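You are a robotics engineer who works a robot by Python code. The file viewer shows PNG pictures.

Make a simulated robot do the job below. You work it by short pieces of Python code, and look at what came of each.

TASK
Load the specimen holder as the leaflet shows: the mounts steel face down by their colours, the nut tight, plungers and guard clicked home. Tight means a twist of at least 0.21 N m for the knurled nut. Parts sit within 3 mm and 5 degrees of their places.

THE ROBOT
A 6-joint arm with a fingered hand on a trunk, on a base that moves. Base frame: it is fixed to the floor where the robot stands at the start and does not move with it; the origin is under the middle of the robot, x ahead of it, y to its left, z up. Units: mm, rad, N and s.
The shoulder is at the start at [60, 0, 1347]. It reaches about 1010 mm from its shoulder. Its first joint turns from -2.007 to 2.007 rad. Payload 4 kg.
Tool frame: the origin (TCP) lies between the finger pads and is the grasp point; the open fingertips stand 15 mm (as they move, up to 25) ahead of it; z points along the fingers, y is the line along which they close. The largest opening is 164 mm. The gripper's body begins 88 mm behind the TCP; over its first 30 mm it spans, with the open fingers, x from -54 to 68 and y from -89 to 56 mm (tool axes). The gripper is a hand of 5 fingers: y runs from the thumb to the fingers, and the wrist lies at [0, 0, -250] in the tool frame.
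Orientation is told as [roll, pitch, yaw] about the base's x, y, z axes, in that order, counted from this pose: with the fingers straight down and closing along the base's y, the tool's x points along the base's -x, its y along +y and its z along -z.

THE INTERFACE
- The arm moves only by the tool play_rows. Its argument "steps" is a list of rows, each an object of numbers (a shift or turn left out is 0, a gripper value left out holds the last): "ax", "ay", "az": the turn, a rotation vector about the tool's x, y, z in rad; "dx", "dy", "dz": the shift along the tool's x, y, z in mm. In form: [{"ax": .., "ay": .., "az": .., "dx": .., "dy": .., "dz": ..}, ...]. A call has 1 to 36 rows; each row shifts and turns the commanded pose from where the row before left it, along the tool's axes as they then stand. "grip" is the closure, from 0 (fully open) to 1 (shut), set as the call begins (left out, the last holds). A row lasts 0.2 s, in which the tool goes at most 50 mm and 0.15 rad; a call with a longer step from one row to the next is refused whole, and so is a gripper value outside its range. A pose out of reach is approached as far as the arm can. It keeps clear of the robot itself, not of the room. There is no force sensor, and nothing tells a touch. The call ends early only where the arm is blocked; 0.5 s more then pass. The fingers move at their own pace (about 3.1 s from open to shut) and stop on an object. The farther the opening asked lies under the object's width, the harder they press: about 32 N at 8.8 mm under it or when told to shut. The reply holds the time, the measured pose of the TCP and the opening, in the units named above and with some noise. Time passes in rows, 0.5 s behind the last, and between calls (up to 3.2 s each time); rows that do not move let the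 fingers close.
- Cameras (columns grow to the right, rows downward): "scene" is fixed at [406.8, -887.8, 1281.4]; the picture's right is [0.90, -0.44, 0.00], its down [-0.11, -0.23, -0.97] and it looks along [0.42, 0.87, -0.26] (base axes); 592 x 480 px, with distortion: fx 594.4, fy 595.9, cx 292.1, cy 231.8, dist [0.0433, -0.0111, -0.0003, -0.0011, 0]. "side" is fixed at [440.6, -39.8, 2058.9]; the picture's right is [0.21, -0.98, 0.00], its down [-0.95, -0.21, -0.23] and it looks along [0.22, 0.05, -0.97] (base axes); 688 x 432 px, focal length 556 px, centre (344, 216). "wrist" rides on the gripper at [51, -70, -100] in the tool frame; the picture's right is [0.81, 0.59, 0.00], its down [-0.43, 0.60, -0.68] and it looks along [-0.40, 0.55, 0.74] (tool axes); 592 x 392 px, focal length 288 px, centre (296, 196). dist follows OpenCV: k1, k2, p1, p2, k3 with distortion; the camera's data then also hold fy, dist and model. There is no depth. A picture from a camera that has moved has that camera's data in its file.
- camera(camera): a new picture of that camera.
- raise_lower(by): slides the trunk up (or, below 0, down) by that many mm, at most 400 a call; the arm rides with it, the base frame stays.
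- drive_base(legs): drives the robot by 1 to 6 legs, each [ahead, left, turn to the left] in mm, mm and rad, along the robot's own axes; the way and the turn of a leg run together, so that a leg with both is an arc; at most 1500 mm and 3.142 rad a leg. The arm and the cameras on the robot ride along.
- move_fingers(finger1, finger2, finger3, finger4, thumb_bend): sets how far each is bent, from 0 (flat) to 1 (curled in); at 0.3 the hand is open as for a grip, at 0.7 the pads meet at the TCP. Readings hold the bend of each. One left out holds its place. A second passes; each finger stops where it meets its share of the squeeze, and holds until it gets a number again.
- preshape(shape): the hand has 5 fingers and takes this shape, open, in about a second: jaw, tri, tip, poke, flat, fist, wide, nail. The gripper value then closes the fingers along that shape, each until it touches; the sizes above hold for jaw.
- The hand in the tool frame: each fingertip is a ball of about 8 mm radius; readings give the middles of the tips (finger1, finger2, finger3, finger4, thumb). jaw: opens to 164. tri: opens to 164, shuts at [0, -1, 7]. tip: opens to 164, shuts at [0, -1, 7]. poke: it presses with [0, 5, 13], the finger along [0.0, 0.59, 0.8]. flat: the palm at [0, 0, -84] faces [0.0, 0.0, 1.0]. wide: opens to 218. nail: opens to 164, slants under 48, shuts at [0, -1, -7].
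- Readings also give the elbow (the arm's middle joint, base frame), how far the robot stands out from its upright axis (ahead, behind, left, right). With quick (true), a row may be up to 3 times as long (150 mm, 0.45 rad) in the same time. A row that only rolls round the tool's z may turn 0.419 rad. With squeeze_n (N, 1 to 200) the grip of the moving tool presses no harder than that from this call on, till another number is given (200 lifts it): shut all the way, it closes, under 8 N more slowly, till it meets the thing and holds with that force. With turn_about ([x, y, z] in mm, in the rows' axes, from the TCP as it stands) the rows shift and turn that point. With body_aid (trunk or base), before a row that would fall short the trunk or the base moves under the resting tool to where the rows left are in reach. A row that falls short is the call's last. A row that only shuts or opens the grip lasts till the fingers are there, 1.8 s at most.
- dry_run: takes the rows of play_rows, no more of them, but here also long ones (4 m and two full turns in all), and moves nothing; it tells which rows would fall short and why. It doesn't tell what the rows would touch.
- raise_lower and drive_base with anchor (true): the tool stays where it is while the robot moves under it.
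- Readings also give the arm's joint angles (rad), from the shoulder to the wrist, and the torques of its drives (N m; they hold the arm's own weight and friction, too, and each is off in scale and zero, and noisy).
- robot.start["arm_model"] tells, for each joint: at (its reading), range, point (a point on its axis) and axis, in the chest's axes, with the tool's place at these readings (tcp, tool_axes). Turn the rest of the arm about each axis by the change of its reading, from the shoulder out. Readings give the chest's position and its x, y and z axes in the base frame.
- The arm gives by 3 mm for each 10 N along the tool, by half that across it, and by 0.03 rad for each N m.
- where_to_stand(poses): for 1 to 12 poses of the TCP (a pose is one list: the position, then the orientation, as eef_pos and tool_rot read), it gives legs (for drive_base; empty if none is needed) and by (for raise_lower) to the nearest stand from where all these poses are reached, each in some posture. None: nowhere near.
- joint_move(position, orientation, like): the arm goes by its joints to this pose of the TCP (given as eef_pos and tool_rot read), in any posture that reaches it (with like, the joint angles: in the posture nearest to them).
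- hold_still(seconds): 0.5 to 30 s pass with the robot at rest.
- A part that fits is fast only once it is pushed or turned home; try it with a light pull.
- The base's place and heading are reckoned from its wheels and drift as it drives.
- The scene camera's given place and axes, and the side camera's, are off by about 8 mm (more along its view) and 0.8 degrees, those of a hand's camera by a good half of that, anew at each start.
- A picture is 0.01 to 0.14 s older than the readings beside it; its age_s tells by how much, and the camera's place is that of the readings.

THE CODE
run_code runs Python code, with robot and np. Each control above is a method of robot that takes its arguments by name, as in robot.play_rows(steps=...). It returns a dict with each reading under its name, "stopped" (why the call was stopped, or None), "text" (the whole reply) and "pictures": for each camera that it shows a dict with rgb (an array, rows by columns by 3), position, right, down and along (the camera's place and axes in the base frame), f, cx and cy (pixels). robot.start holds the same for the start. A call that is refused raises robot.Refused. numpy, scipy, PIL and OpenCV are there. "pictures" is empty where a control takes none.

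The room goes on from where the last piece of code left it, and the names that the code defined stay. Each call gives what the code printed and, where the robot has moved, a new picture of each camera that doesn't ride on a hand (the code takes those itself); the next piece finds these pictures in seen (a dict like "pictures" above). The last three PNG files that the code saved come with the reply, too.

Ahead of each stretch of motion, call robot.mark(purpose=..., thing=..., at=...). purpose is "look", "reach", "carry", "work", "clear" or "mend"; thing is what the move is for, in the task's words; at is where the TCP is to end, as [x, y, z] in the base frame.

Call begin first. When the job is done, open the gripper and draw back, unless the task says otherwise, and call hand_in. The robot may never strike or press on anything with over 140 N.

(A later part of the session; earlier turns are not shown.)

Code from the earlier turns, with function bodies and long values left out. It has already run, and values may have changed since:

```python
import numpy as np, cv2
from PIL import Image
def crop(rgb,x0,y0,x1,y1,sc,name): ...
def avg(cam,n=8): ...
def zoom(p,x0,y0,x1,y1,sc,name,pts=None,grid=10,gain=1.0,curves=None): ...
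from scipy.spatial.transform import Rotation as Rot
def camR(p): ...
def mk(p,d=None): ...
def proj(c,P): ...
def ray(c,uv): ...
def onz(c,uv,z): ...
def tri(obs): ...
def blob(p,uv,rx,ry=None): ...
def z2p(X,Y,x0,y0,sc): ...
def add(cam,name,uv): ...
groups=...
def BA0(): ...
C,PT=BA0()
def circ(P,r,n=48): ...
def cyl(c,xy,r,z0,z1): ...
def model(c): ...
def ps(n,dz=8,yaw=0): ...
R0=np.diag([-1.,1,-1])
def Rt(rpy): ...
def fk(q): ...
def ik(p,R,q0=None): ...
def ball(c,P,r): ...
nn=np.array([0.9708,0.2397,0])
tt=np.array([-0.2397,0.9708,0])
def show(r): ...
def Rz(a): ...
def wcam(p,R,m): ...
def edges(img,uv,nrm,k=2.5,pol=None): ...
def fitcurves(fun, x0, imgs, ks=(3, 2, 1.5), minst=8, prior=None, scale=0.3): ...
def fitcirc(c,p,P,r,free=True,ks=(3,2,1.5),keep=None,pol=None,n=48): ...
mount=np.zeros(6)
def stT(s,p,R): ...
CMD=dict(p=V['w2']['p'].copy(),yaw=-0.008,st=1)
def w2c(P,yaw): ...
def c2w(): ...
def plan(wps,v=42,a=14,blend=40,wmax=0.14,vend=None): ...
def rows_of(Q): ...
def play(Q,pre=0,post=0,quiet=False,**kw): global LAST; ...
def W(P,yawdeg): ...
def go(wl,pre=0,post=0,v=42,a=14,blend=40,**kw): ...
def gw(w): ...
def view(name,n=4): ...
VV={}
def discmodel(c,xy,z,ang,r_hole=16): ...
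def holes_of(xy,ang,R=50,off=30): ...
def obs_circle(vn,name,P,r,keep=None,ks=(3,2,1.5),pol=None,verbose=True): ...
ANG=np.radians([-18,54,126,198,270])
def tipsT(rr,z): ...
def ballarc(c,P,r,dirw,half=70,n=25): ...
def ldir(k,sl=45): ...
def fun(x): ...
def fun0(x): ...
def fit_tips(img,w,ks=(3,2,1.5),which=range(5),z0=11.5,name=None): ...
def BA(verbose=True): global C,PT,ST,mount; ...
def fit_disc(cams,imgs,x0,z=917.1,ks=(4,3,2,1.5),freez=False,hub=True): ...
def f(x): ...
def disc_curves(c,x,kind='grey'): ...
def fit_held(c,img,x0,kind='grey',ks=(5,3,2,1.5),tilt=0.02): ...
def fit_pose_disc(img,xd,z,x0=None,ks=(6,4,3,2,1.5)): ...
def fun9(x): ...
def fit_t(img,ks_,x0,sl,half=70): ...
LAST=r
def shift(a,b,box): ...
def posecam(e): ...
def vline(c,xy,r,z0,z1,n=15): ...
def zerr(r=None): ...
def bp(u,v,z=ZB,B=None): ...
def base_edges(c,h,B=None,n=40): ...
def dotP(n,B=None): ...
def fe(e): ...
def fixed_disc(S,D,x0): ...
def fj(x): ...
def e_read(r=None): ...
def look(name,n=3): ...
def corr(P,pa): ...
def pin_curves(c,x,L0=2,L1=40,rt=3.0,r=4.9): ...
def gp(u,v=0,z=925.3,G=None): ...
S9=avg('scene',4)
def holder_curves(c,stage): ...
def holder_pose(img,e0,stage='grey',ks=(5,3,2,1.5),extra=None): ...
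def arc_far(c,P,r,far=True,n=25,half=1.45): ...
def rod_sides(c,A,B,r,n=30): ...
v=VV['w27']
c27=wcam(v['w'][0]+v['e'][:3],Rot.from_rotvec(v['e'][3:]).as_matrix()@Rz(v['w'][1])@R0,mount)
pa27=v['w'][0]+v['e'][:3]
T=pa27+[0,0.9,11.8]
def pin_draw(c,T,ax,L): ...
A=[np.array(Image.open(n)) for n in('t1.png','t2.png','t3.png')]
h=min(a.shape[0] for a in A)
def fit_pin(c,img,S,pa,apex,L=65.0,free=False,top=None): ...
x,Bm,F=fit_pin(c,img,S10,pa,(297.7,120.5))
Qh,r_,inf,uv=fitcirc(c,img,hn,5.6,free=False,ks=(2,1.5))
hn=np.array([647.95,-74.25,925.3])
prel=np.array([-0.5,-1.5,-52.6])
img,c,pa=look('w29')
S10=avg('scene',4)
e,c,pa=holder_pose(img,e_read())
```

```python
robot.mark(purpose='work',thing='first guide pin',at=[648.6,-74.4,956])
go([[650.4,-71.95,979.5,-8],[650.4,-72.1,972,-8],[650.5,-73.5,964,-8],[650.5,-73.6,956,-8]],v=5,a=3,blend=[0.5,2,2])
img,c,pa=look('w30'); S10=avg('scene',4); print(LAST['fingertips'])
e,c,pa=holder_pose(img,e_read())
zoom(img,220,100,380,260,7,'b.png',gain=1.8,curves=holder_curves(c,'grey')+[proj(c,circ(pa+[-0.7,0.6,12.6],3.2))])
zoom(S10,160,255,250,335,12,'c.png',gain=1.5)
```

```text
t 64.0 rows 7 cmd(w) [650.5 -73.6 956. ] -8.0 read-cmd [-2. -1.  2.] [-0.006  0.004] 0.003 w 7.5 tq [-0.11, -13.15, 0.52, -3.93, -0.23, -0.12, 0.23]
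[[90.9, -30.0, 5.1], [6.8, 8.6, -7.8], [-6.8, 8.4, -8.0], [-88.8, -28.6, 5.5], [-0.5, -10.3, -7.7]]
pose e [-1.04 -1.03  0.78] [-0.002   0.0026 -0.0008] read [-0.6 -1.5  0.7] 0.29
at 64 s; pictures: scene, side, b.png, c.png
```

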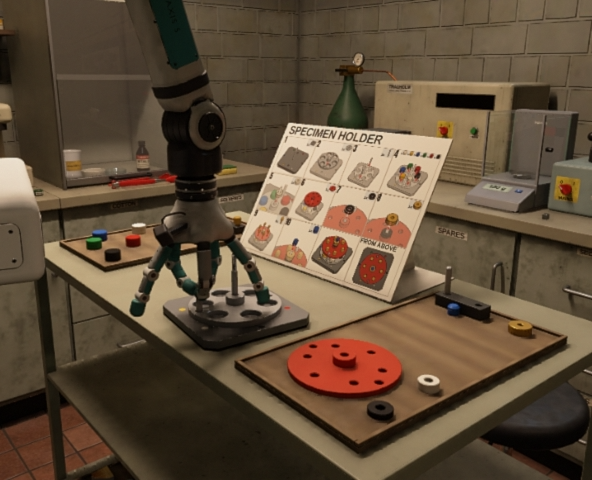

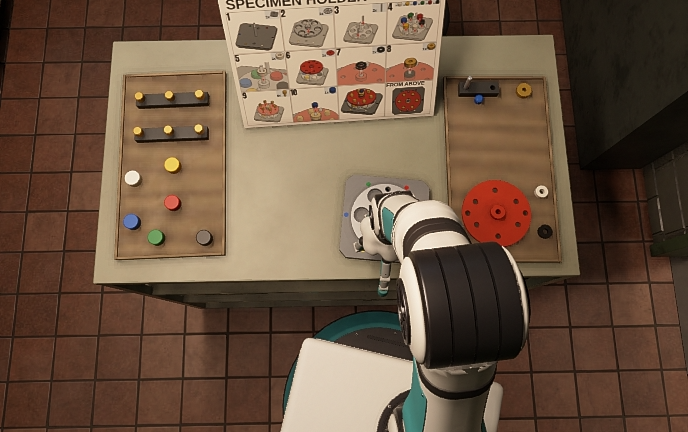

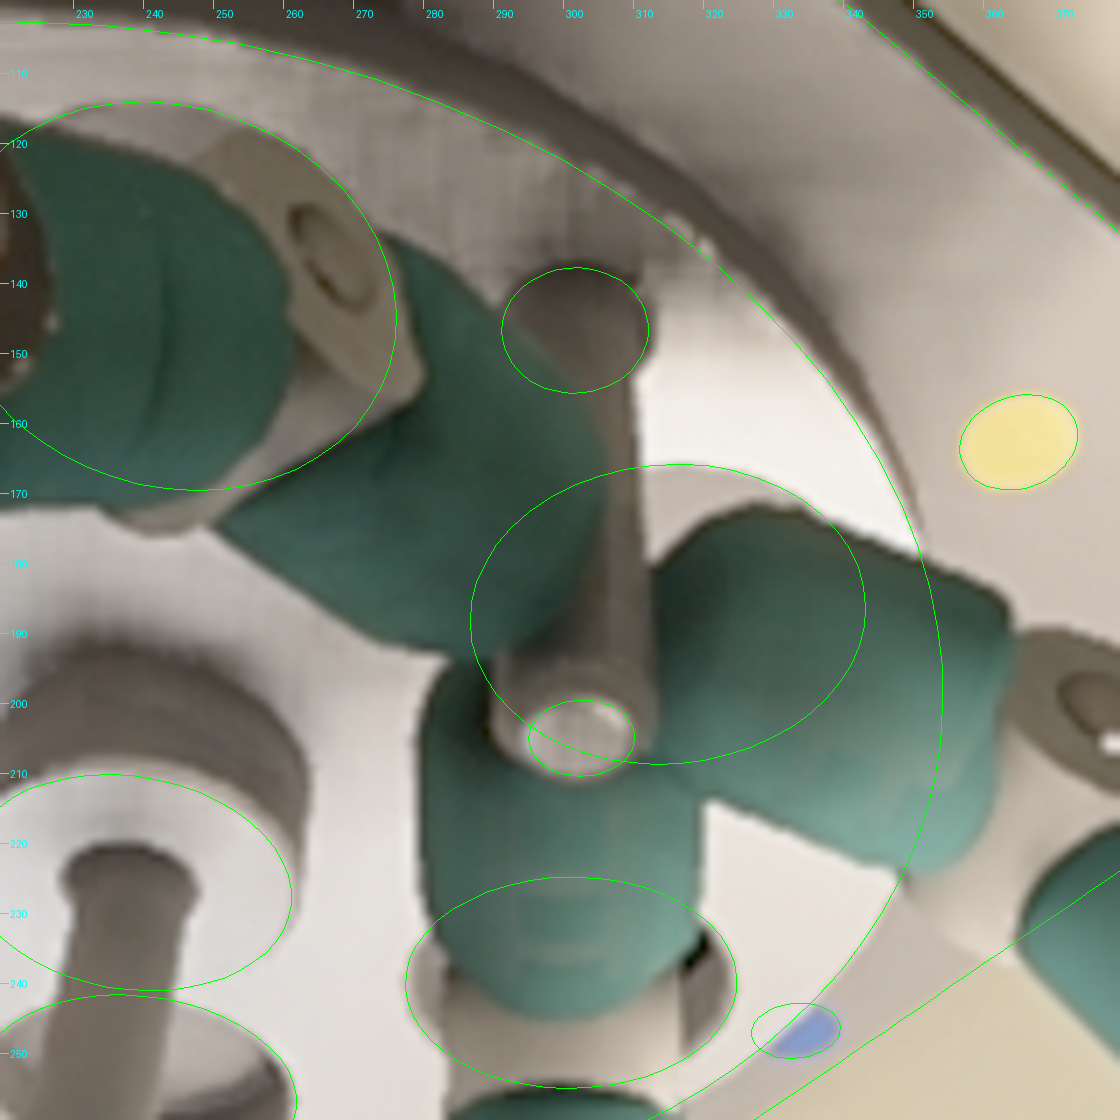

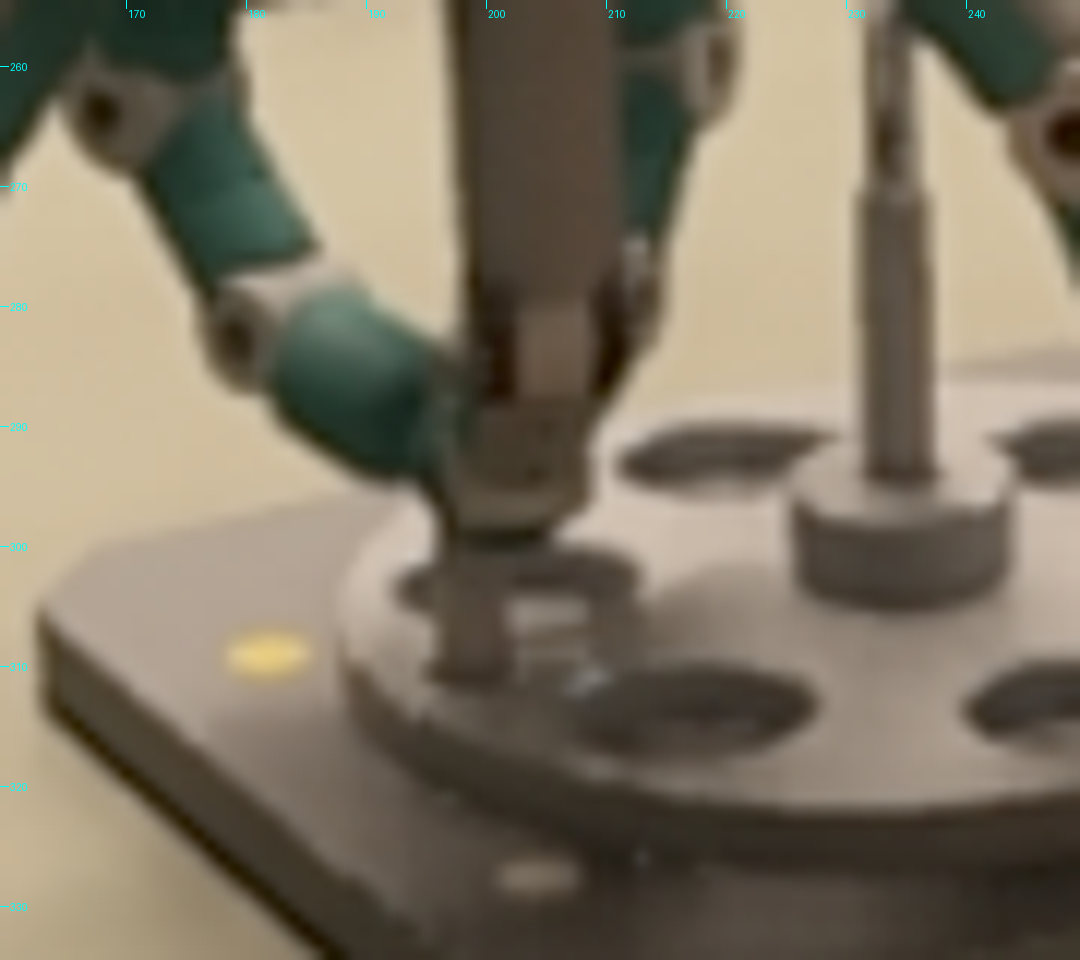

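```python
def pin_top(c,img,xy,z0):
    x,inf=fitcurves(lambda x:[(0,proj(c,circ([x[1],x[2],x[0]],3.3,32)),None,None),(0,arc_far(c,np.array([x[1],x[2],x[0]-1.7]),4.9),None,None)],[z0,*xy[:2]],[img],ks=(3,2,1.5),prior=lambda y:(y[1:]-xy[:2])/0.15); return x
print(pin_top(c,img,np.array([648.7,-74.1]),pa[2]+12.6))
go([[650.3,-73.5,950.5,-8]],v=3,a=3)
img,c,pa=look('w31'); print(LAST['fingertips'])
e,c,pa=holder_pose(img,e_read())
print(shift(VV['w30']['img'],img,(291,195,314,213)))
zoom(img,220,100,380,260,7,'b.png',gain=1.8,curves=holder_curves(c,'grey')+[proj(c,circ(pa+[-0.7,0.6,12.6],3.2))])
```

```text
[969.13712476 649.04809008 -74.10791789]
t 64.9 rows 3 cmd(w) [650.3 -73.5 950.5] -8.0 read-cmd [-2.2 -0.9  3.7] [-0.003  0.002] 0.006 w 8.6 tq [-0.22, -10.49, 0.44, -2.31, -0.15, -0.15, 0.23]
[[90.9, -30.0, 5.1], [5.8, 9.3, -9.6], [-6.8, 8.4, -8.0], [-88.8, -28.6, 5.5], [-0.1, -11.4, -9.8]]
pose e [-1.79 -0.63  3.22] [-0.0015  0.0013  0.0002] read [-0.8 -1.4  2.4] 0.28
[0.12 4.52]
at 65 s; pictures: scene, side, b.png
```

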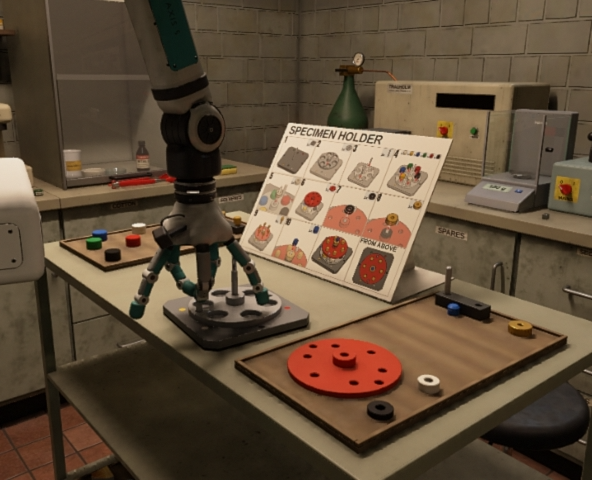

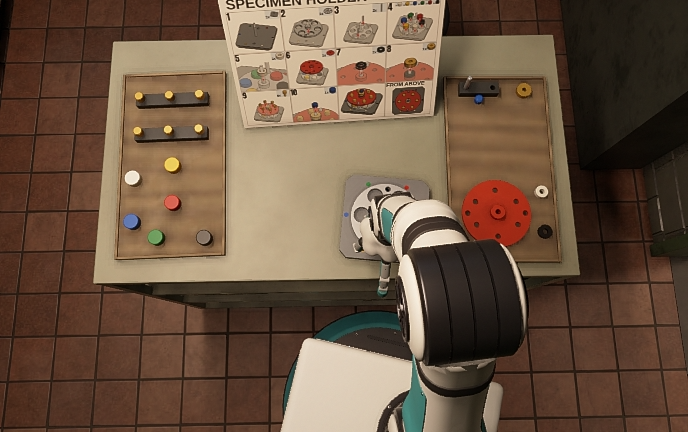

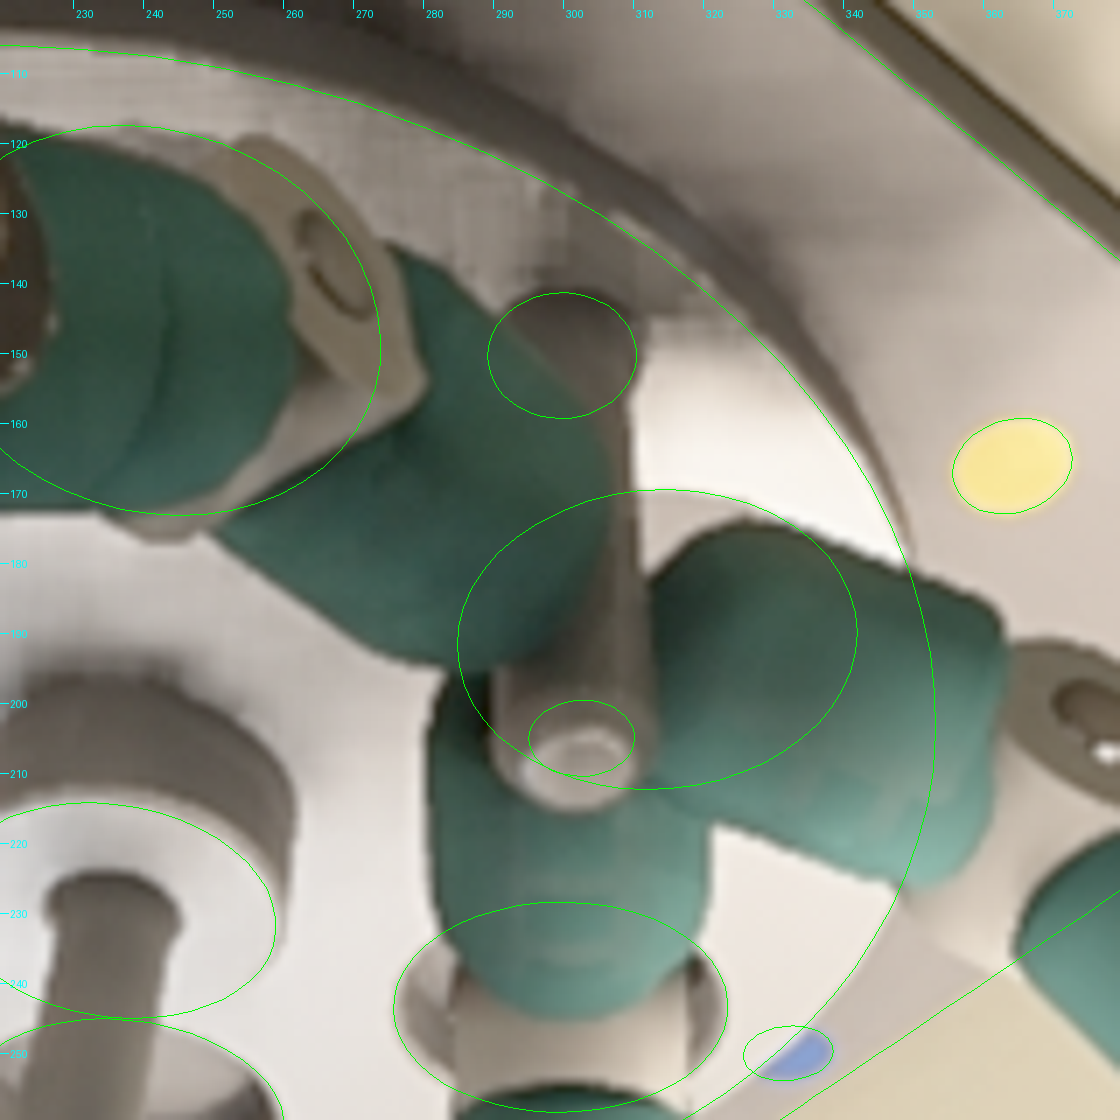

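```python
def plane(c,a,b): n=np.cross(ray(c,a),ray(c,b)); return n/np.linalg.norm(n),c['t']
n1,t1=plane(C['side'],z2p(1340,693,210,0,6),z2p(1412,0,210,0,6)); n2,t2=plane(C['scene'],z2p(965,1118,230,115,6),z2p(1335,145,230,115,6))
for z in(910,1000,1100,1165):
    xy=np.linalg.solve(np.array([n1[:2],n2[:2]]),[n1@t1-n1[2]*z,n2@t2-n2[2]*z]); print(z,xy.round(),'side gap',((PT['pinL'][:2]-xy)@[0.286,-0.958]).round(1))
robot.mark(purpose='clear',thing='first guide pin',at=[650,-74,1020])
pc,yc=c2w(); P=PT['pinL']+[0.6,0,0]
play([np.r_[CMD['p'],CMD['yaw']]]*2,grip=gw(22),quiet=True)
robot.mark(purpose='reach',thing='second guide pin',at=[float(P[0]),float(P[1]),962])
wl=[[pc[0],pc[1],1026,-8],[830,-222,1026,8],[1000,-205,1012,17],[P[0],P[1],1004,17],[P[0],P[1],990,17]]
Q=plan([W(w[:3],w[3]) for w in wl],v=46,a=11,blend=[12,70,30,8]); print(len(Q),robot.dry_run(steps=rows_of(Q))['text'])
r=play(Q,grip=gw(24))
img,c,pa=look('w32'); print(pa)
zoom(img,200,60,400,260,6,'b.png',gain=1.5,curves=pin_curves(c,[*P,0,0]))
```

```text
910 [ 967. -123.] side gap 72.5
1000 [1017. -108.] side gap 72.8
1100 [1071.  -91.] side gap 73.2
1165 [1107.  -80.] side gap 73.4
16 every row is in reach
fingertips at the last pose, as now bent (base frame): [[939.0, -249.0, 1000.0], [1020.0, -171.0, 998.0], [1041.0, -164.0, 998.0], [1150.0, -184.0, 998.0], [1041.0, -200.0, 998.0]]
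t 70.3 rows 16 cmd(w) [1035.4 -178.7  990. ] 17.0 read-cmd [-1.8  1.2  0.4] [ 0.    -0.001] 0.006 w 24.8 tq [0.58, -28.12, 0.54, -8.15, -0.09, -0.21, 0.16]
[1034.94362134 -177.93052008  989.11776066]
at 70 s; pictures: scene, side, b.png
```

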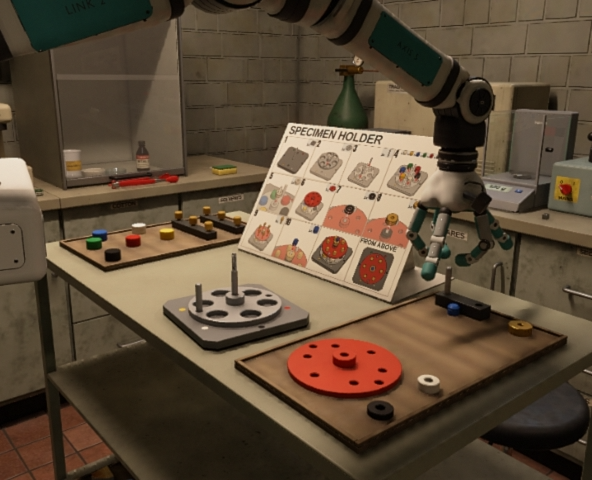

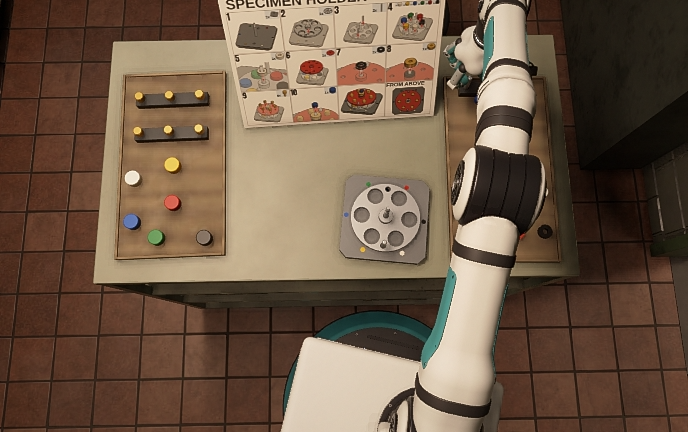

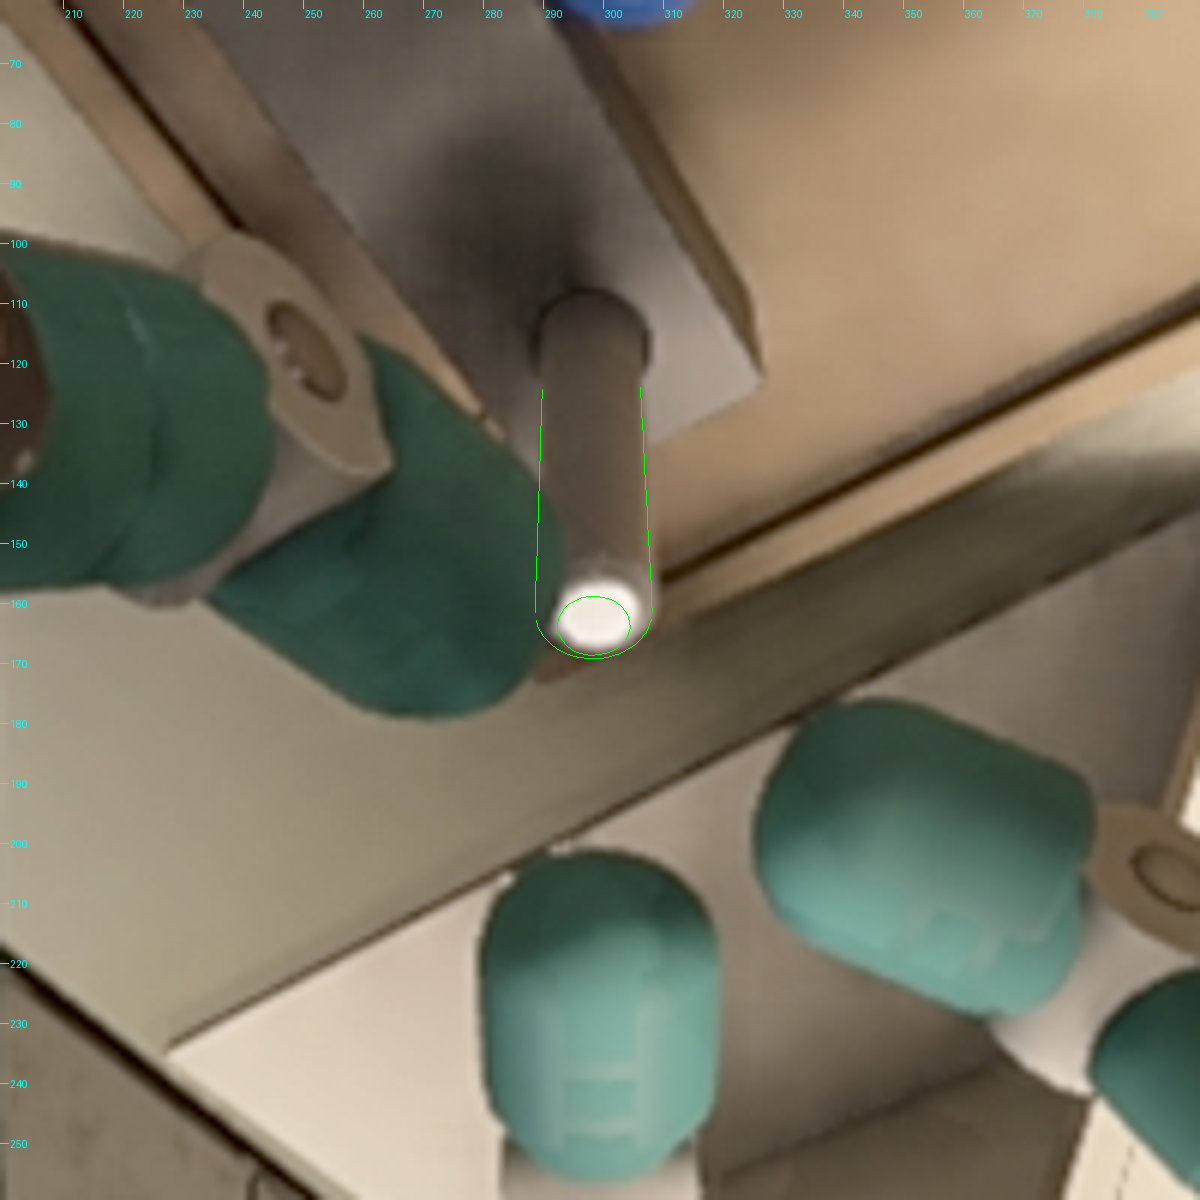

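```python
go([[1035.4,-180.1,985,17],[1035.4,-180.1,962,17]],v=12,a=6,blend=3,grip=gw(17))
r=play([np.r_[CMD['p'],CMD['yaw']]],post=1,grip=1.0,squeeze_n=6); print(r['fingertips'],r['bend'])
img,c,pa=look('w33',2)
zoom(img,230,70,390,260,4,'a.png',gain=1.5)
assert 5<r['grip_width']<11
hf=gp(61); print(hf,PT['hF'])
robot.mark(purpose='carry',thing='second guide pin',at=[float(hf[0]),float(hf[1]),956])
pc,yc=c2w()
go([[pc[0],pc[1],992,17]],v=10,a=6,quiet=True)
wl=[[1005,-205,1010,17],[850,-215,1022,17],[hf[0]+1.5,hf[1]+1.5,1022,20],[hf[0]+1.5,hf[1]+1.5,985,20]]
go(wl,v=42,a=9,blend=[20,70,14])
img,c,pa=look('w34'); S10=avg('scene',6)
e,c,pa=holder_pose(img,e_read())
zoom(img,200,40,400,240,6,'b.png',gain=1.5,curves=holder_curves(c,'grey'))
zoom(S10,225,235,305,325,10,'c.png',gain=1.5)
```

```text
t 71.8 rows 5 cmd(w) [1035.4 -180.1  962. ] 17.0 read-cmd [-1.9  0.2  0.4] [ 0.    -0.001] 0.006 w 16.8 tq [-0.04, -28.3, 0.51, -8.12, -0.13, -0.25, 0.23]
t 73.3 rows 2 cmd(w) [1035.4 -180.1  962. ] 17.0 read-cmd [-1.9  0.3  0.4] [ 0.    -0.001] 0.006 w 6.2 tq [0.22, -28.05, 0.58, -8.42, -0.12, -0.1, 0.18]
[[101.8, -33.5, -2.1], [6.9, 8.3, -7.1], [-7.0, 10.5, -8.4], [-102.9, -34.2, -2.2], [0.4, -11.1, -7.5]] [0.15, 0.74, 0.73, 0.14, 0.63]
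[769.2491994  -59.49767252 925.3       ] [768.92404281 -58.6672009  915.31012272]
t 78.1 rows 14 cmd(w) [770.7 -58.  985. ] 20.0 read-cmd [-1.4 -1.2  1.6] [0.002 0.002] 0.001 w 5.5 tq [0.82, -17.37, 0.49, -5.64, -0.03, -0.21, 0.14]
pose e [-1.24 -0.28  1.62] [ 0.0016 -0.0007 -0.0027] read [ 0.  -1.7  0.3] 0.31
at 78 s; pictures: scene, side, a.png, b.png, c.png
```

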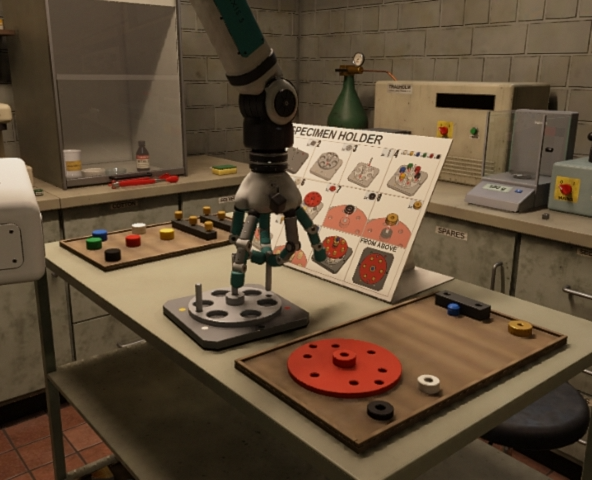

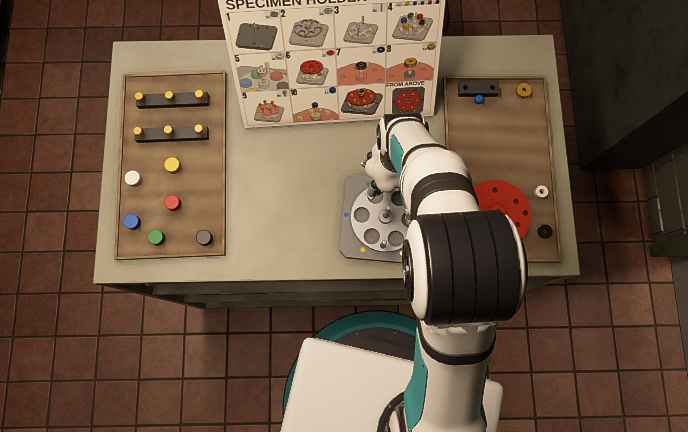

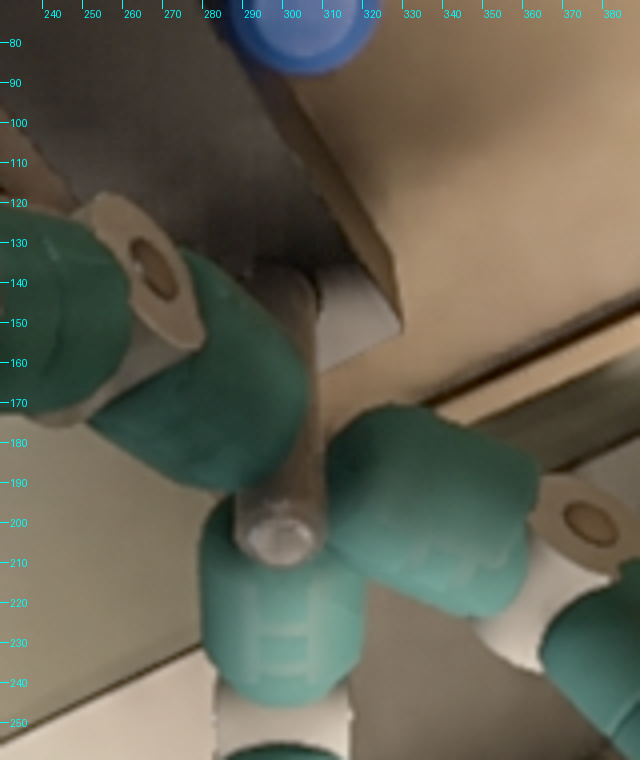

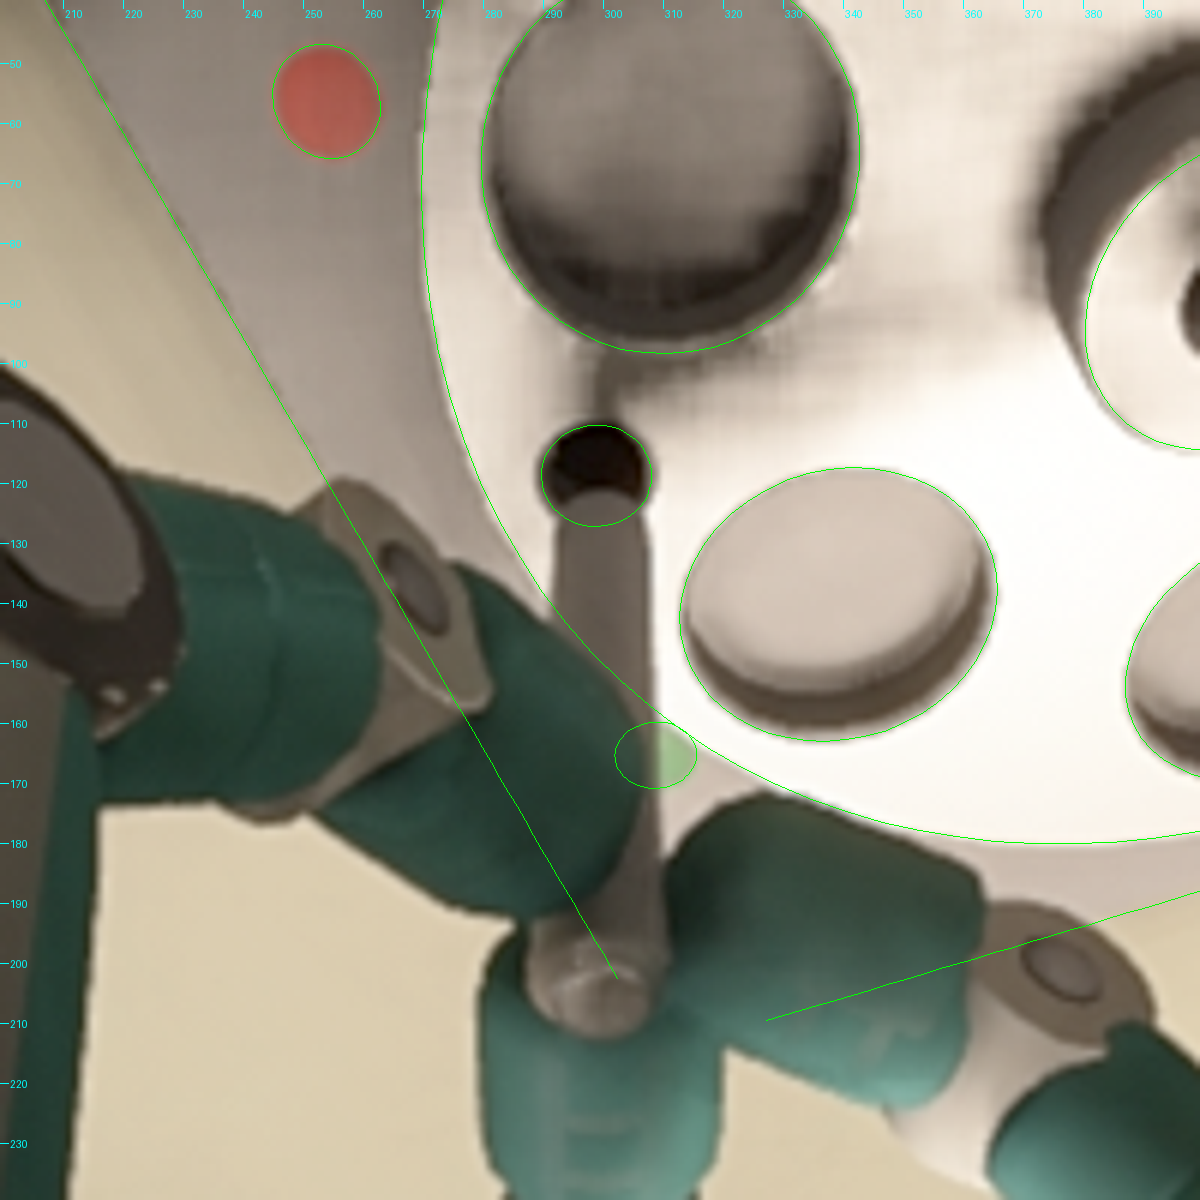

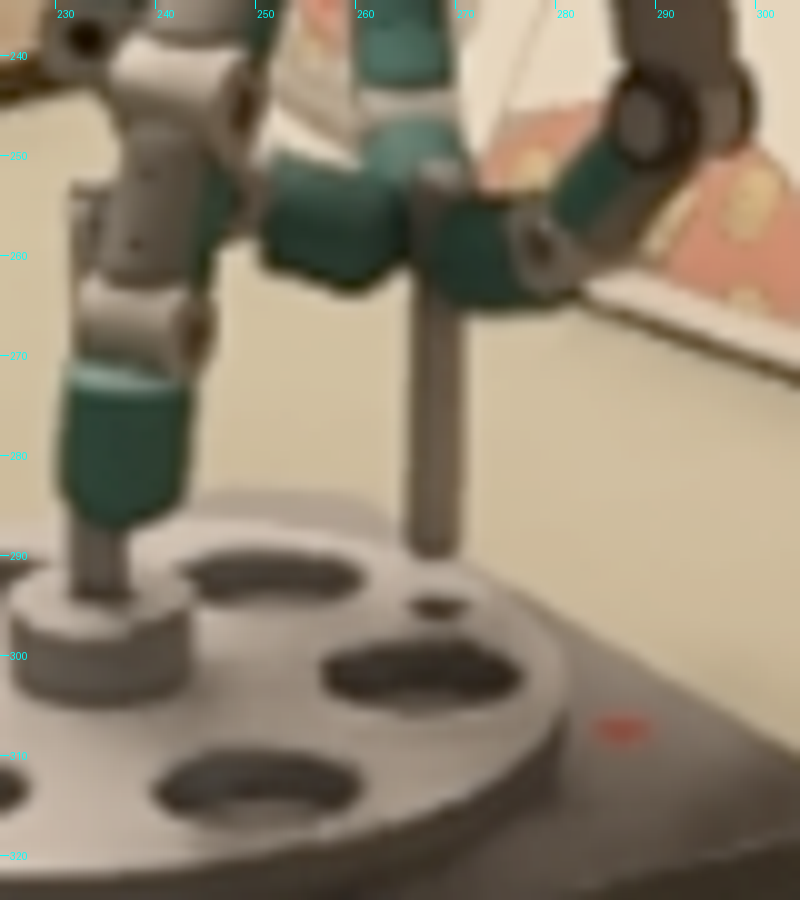

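```python
x,Bm,F=fit_pin(c,img,S10,pa,(299.5,121.3),L=66,top=(299.5,206.5),free=True)
Qh,r_,inf,uv=fitcirc(c,img,hf,5.6,free=False,ks=(2,1.5)); print(Qh,hf,pa)
zoom(img,260,95,340,220,8,'b.png',gain=1.8,curves=[l[1] for l in F if l[0]==0])
```

```text
pin top rel [-0.04 -2.17 15.67] lean [ 0.004 -0.033] L 68.8 bottom [769.18 -58.19 933.52] rel [ -0.33   0.08 -53.09] 0.14
[769.09437655 -59.92903142 925.3       ] [769.2491994  -59.49767252 925.3       ] [769.5065099  -58.27676066 986.61652272]
at 78 s; pictures: b.png
```

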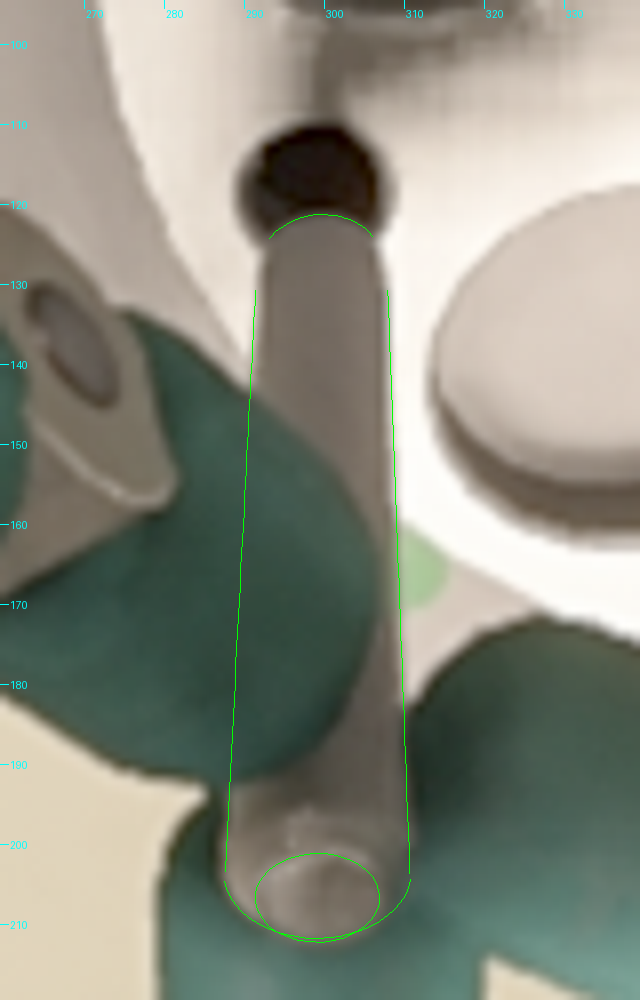

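```python
robot.mark(purpose='work',thing='second guide pin',at=[769,-59,956])
pc,yc=c2w(); tx,ty=pc[0]-0.2,pc[1]-1.2
go([[tx,ty,982,20],[tx,ty,968,20],[tx-0.3,ty+0.6,960,20],[tx-0.3,ty+0.6,952.5,20]],v=5,a=3,blend=[1,2,2])
img,c,pa=look('w35'); S10=avg('scene',4); print(LAST['fingertips'])
e,c,pa=holder_pose(img,e_read())
print(pin_top(c,img,np.array([769,-58.9]),pa[2]+13.5), shift(VV['w34']['img'],img,(289,196,312,215)))
zoom(img,220,100,380,260,7,'b.png',gain=1.8,curves=holder_curves(c,'grey')+[proj(c,circ([769,-58.9,969.2],3.2))])
zoom(S10,180,245,305,335,10,'c.png',gain=1.5,curves=[proj(C['scene'],circ([769,-58.9,969.2],4)),proj(C['scene'],circ([648,-74.3,969.2],4))])
```

```text
t 80.1 rows 8 cmd(w) [770.2 -58.6 952.5] 20.0 read-cmd [-2.1 -0.4  0. ] [0.002 0.   ] 0.001 w 5.8 tq [-0.37, -17.25, 0.54, -4.61, -0.12, -0.2, 0.23]
[[89.7, -29.8, 4.3], [5.0, 8.6, -7.9], [-6.1, 9.1, -8.3], [-89.1, -29.6, 4.7], [-0.9, -8.7, -8.3]]
pose e [-0.98 -0.52  0.97] [ 0.0063 -0.0055 -0.0048] read [-0.7 -0.9 -1.3] 0.31
[967.9054996  768.99109406 -58.89763324] [0.94 5.39]
at 80 s; pictures: scene, side, b.png, c.png
```

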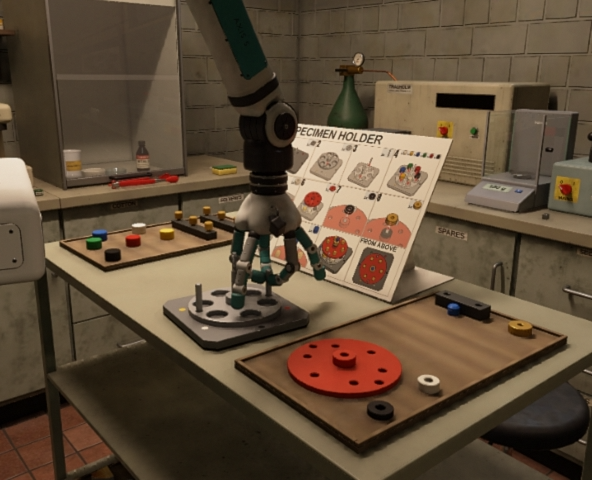

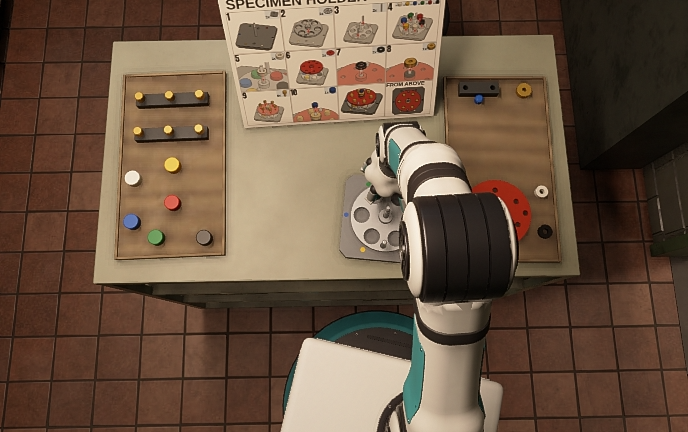

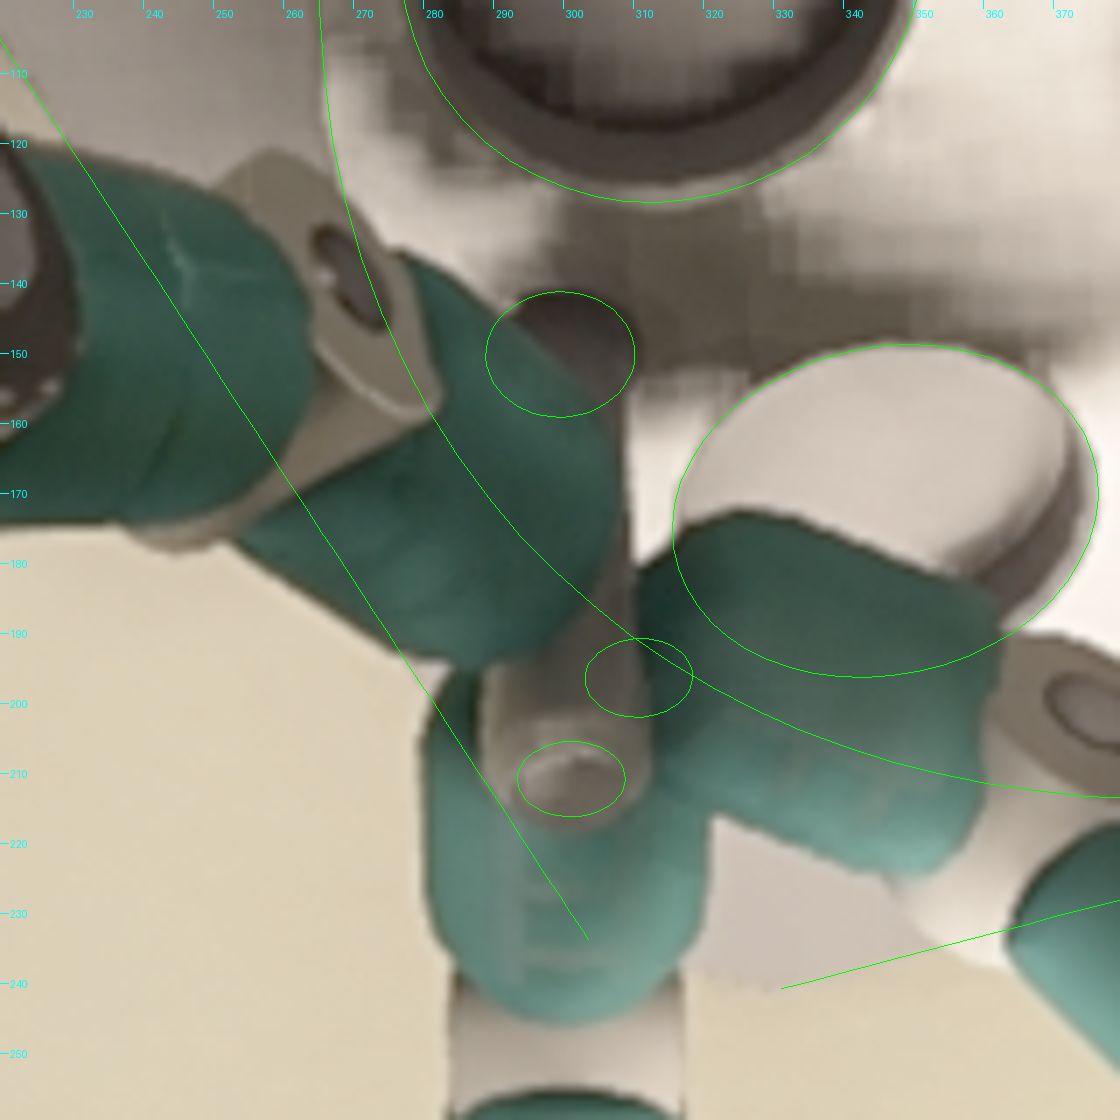

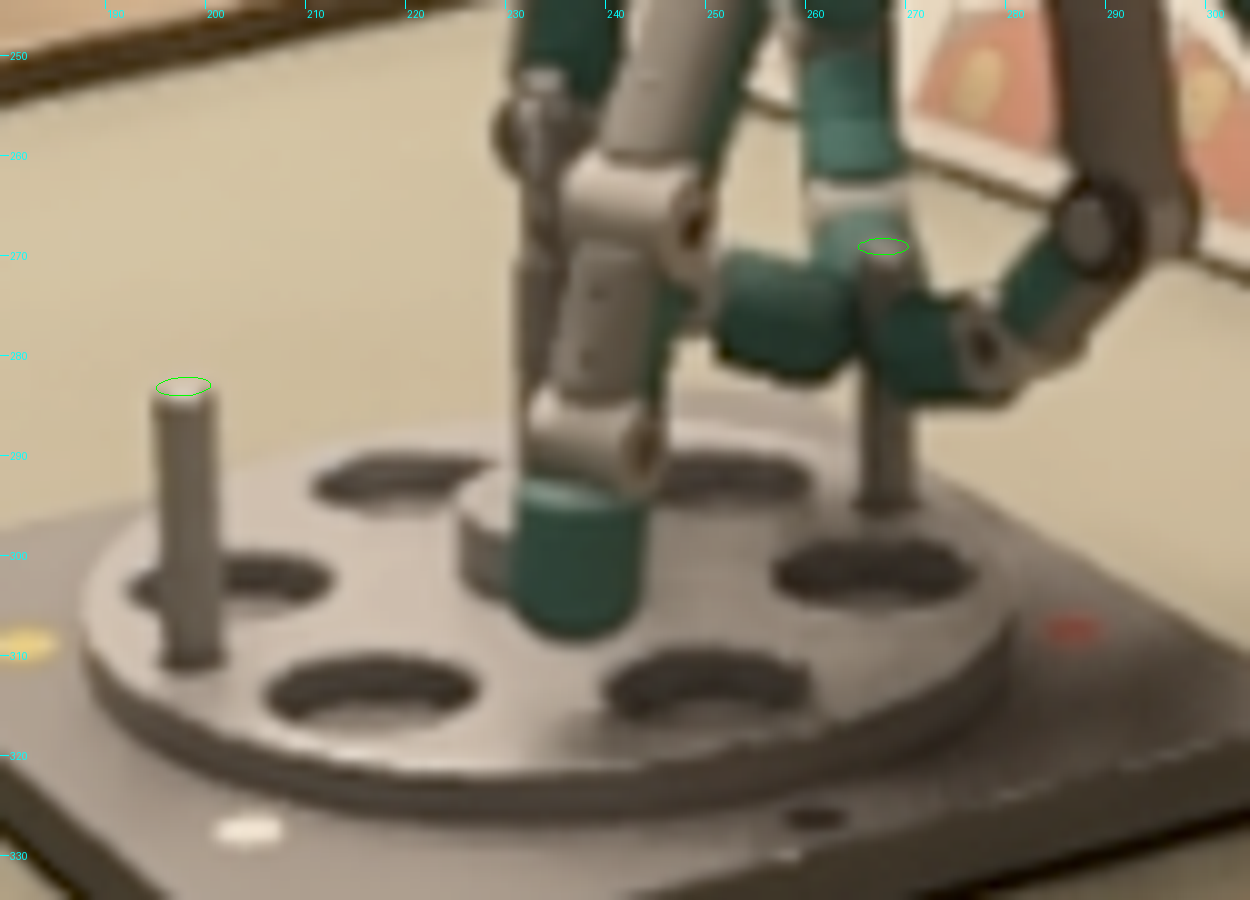

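```python
def tray_fit(corners,x0,y0,sc,z):
    return np.array([onz(C['side'],z2p(*q,x0,y0,sc),z) for q in corners])
TL_=tray_fit([(117,62),(716,42),(718,1135),(65,1160)],105,65,6,914); print(TL_.round(),(TL_@nn).round(),(TL_@tt).round())
TR_=tray_fit([(28,75),(626,73),(725,1180),(70,1177)],440,65,6,914); print(TR_.round(),(TR_@nn).round(),(TR_@tt).round())
print('wall top',tri([(C['side'],z2p(718,1135,105,65,6)),(C['scene'],z2p(388,540,50,190,7))]).round(1))
def hand_pts(P,yawdeg,shape='tri',w=36,sq=True):
    "sphere samples (x,y,z,r) of the hand in the world"
    r=w/2+10.3
    act=[(r,11.5),(r+15.5,-2.5),(54+0.33*(w-30),-37),(45,-83)] if shape=='tri' else [(r,-2.5),(r+20,-6),(62+0.3*(w-30),-38),(45,-83)]
    idle=[[(119,-10.5),(104,-25),(80,-50),(45,-83)]]+([[(107,2),(95,-16),(76,-46),(45,-83)],[(95,9),(88,-11),(72,-43),(45,-83)]] if sq else [])
    out=[]
    for k in range(5):
        for ch in ([act] if k in(1,2,4) else idle):
            ch=np.array(ch,float); q=np.concatenate([np.linspace(a,b,8) for a,b in zip(ch[:-1],ch[1:])])
            out.append(np.c_[q[:,0]*np.cos(ANG[k]),q[:,0]*np.sin(ANG[k]),q[:,1],np.full(len(q),10.3)])
    out.append(np.array([[55,-76,-112,22],[0,0,-125,45]]+[[35*np.cos(a),35*np.sin(a),-100,20] for a in ANG]))
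    T=np.concatenate(out); T[:,:3]=np.array(P)+T[:,:3]@(Rz(np.radians(yawdeg))@R0).T; return T
def dcyl(T,xy,r,ztop):
    dr=np.hypot(T[:,0]-xy[0],T[:,1]-xy[1])-r; dz=T[:,2]-ztop
    return (np.hypot(np.clip(dr,0,None),np.clip(dz,0,None))+np.minimum(np.maximum(dr,dz),0)-T[:,3]).min()
def dwall(T,A,B,hw,ztop):
    A=np.array(A[:2]);B=np.array(B[:2]); s=np.clip((T[:,:2]-A)@(B-A)/((B-A)@(B-A)),0,1); dr=np.linalg.norm(T[:,:2]-A-np.outer(s,B-A),axis=1)-hw; dz=T[:,2]-ztop
    return (np.hypot(np.clip(dr,0,None),np.clip(dz,0,None))+np.minimum(np.maximum(dr,dz),0)-T[:,3]).min()
def clear_left(T,left):
    d={n:dcyl(T,PT[n],15,926.1) for n in left if n[0]=='m'}; d.update({n:dcyl(T,PT[n],8.5,944.7) for n in left if n[0]=='p'})
    for i in range(4): d['wall%d'%i]=dwall(T,TL_[i],TL_[(i+1)%4],2.5,914)
    d['rackA']=dwall(T,PT['p0'],PT['p2'],13,926); d['rackB']=dwall(T,PT['p3'],PT['p5'],13,926)
    k=min(d,key=d.get); return d[k],k
order=['mw','my','mb','mg','mr','mk']; HA={'mg':30,'mb':90,'my':150,'mw':210,'mk':270,'mr':330}
for i,n in enumerate(order):
    left=order[i+1:]+groups['p']
    print(n,[(y,round(clear_left(hand_pts([*PT[n][:2],931],y,w=38),left)[0])) for y in range(-200,141,10)])
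P=PT['mw']; Q=np.array([W([P[0],P[1],z],-20) for z in(1000,960,931)]); print(robot.dry_run(steps=rows_of(Q))['text'])
```

```text
[[901. 571. 914.]
 [959. 355. 914.]
 [560. 243. 914.]
 [501. 461. 914.]] [1012. 1016.  602.  597.] [338. 115. 102. 328.]
[[1056. -131.  914.]
 [1107. -350.  914.]
 [ 699. -443.  914.]
 [ 650. -221.  914.]] [994. 991. 573. 578.] [-380. -605. -597. -370.]
wall top [560.5 244.4 909.8]
mw [(-200, -14), (-190, -16), (-180, -5), (-170, -5), (-160, -5), (-150, -14), (-140, -14), (-130, -3), (-120, 0), (-110, 3), (-100, -7), (-90, -14), (-80, -5), (-70, 1), (-60, -2), (-50, -8), (-40, -14), (-30, -9), (-20, -5), (-10, -12), (0, -14), (10, -12), (20, -14), (30, -14), (40, -5), (50, -14), (60, -11), (70, -5), (80, -4), (90, -2), (100, -14), (110, -14), (120, 0), (130, 1), (140, -11)]
my [(-200, -7), (-190, -3), (-180, -5), (-170, -5), (-160, -9), (-150, -14), (-140, -16), (-130, -7), (-120, 7), (-110, 5), (-100, 5), (-90, 6), (-80, 7), (-70, 5), (-60, 4), (-50, 5), (-40, 5), (-30, 5), (-20, -1), (-10, -14), (0, -14), (10, -10), (20, -5), (30, -3), (40, -5), (50, -6), (60, -11), (70, -14), (80, -14), (90, -1), (100, 5), (110, 4), (120, 6), (130, -11), (140, -15)]
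mb [(-200, -2), (-190, -4), (-180, -4), (-170, -5), (-160, -5), (-150, -4), (-140, -4), (-130, -2), (-120, 0), (-110, -2), (-100, 1), (-90, 5), (-80, 6), (-70, 2), (-60, -1), (-50, -3), (-40, -13), (-30, -14), (-20, -5), (-10, -5), (0, -4), (10, -3), (20, -3), (30, -4), (40, -5), (50, -5), (60, -5), (70, -4), (80, -3), (90, -1), (100, -7), (110, -14), (120, -11), (130, -2), (140, 1)]
mg [(-200, -8), (-190, 2), (-180, 4), (-170, 8), (-160, 12), (-150, 14), (-140, 7), (-130, 0), (-120, -2), (-110, -2), (-100, 0), (-90, 0), (-80, -2), (-70, -7), (-60, -14), (-50, -8), (-40, 3), (-30, 6), (-20, 10), (-10, 7), (0, -6), (10, -11), (20, -4), (30, 4), (40, 2), (50, 0), (60, -2), (70, -1), (80, -14), (90, -14), (100, -2), (110, -1), (120, 1), (130, 0), (140, -1)]
mr [(-200, 22), (-190, 19), (-180, 15), (-170, 9), (-160, 6), (-150, 5), (-140, 5), (-130, 7), (-120, 1), (-110, -14), (-100, -13), (-90, 3), (-80, 7), (-70, 5), (-60, 3), (-50, 4), (-40, 5), (-30, 8), (-20, 7), (-10, 5), (0, 5), (10, 6), (20, 7), (30, -9), (40, -14), (50, -4), (60, 8), (70, 5), (80, 4), (90, 3), (100, 5), (110, 6), (120, 7), (130, 7), (140, 9)]
mk [(-200, -3), (-190, -1), (-180, 1), (-170, 3), (-160, 3), (-150, 2), (-140, 0), (-130, 0), (-120, 0), (-110, 0), (-100, -2), (-90, -3), (-80, -4), (-70, -4), (-60, -3), (-50, -2), (-40, 0), (-30, 3), (-20, 4), (-10, 2), (0, 1), (10, -2), (20, 0), (30, 1), (40, -1), (50, -3), (60, -3), (70, -4), (80, -3), (90, -2), (100, -1), (110, -1), (120, -2), (130, -3), (140, -4)]
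every row is in reach
fingertips at the last pose, as now bent (base frame): [[578.0, 476.0, 927.0], [670.0, 483.0, 940.0], [682.0, 479.0, 940.0], [747.0, 415.0, 927.0], [670.0, 464.0, 940.0]]
at 80 s; pictures: scene, side
```

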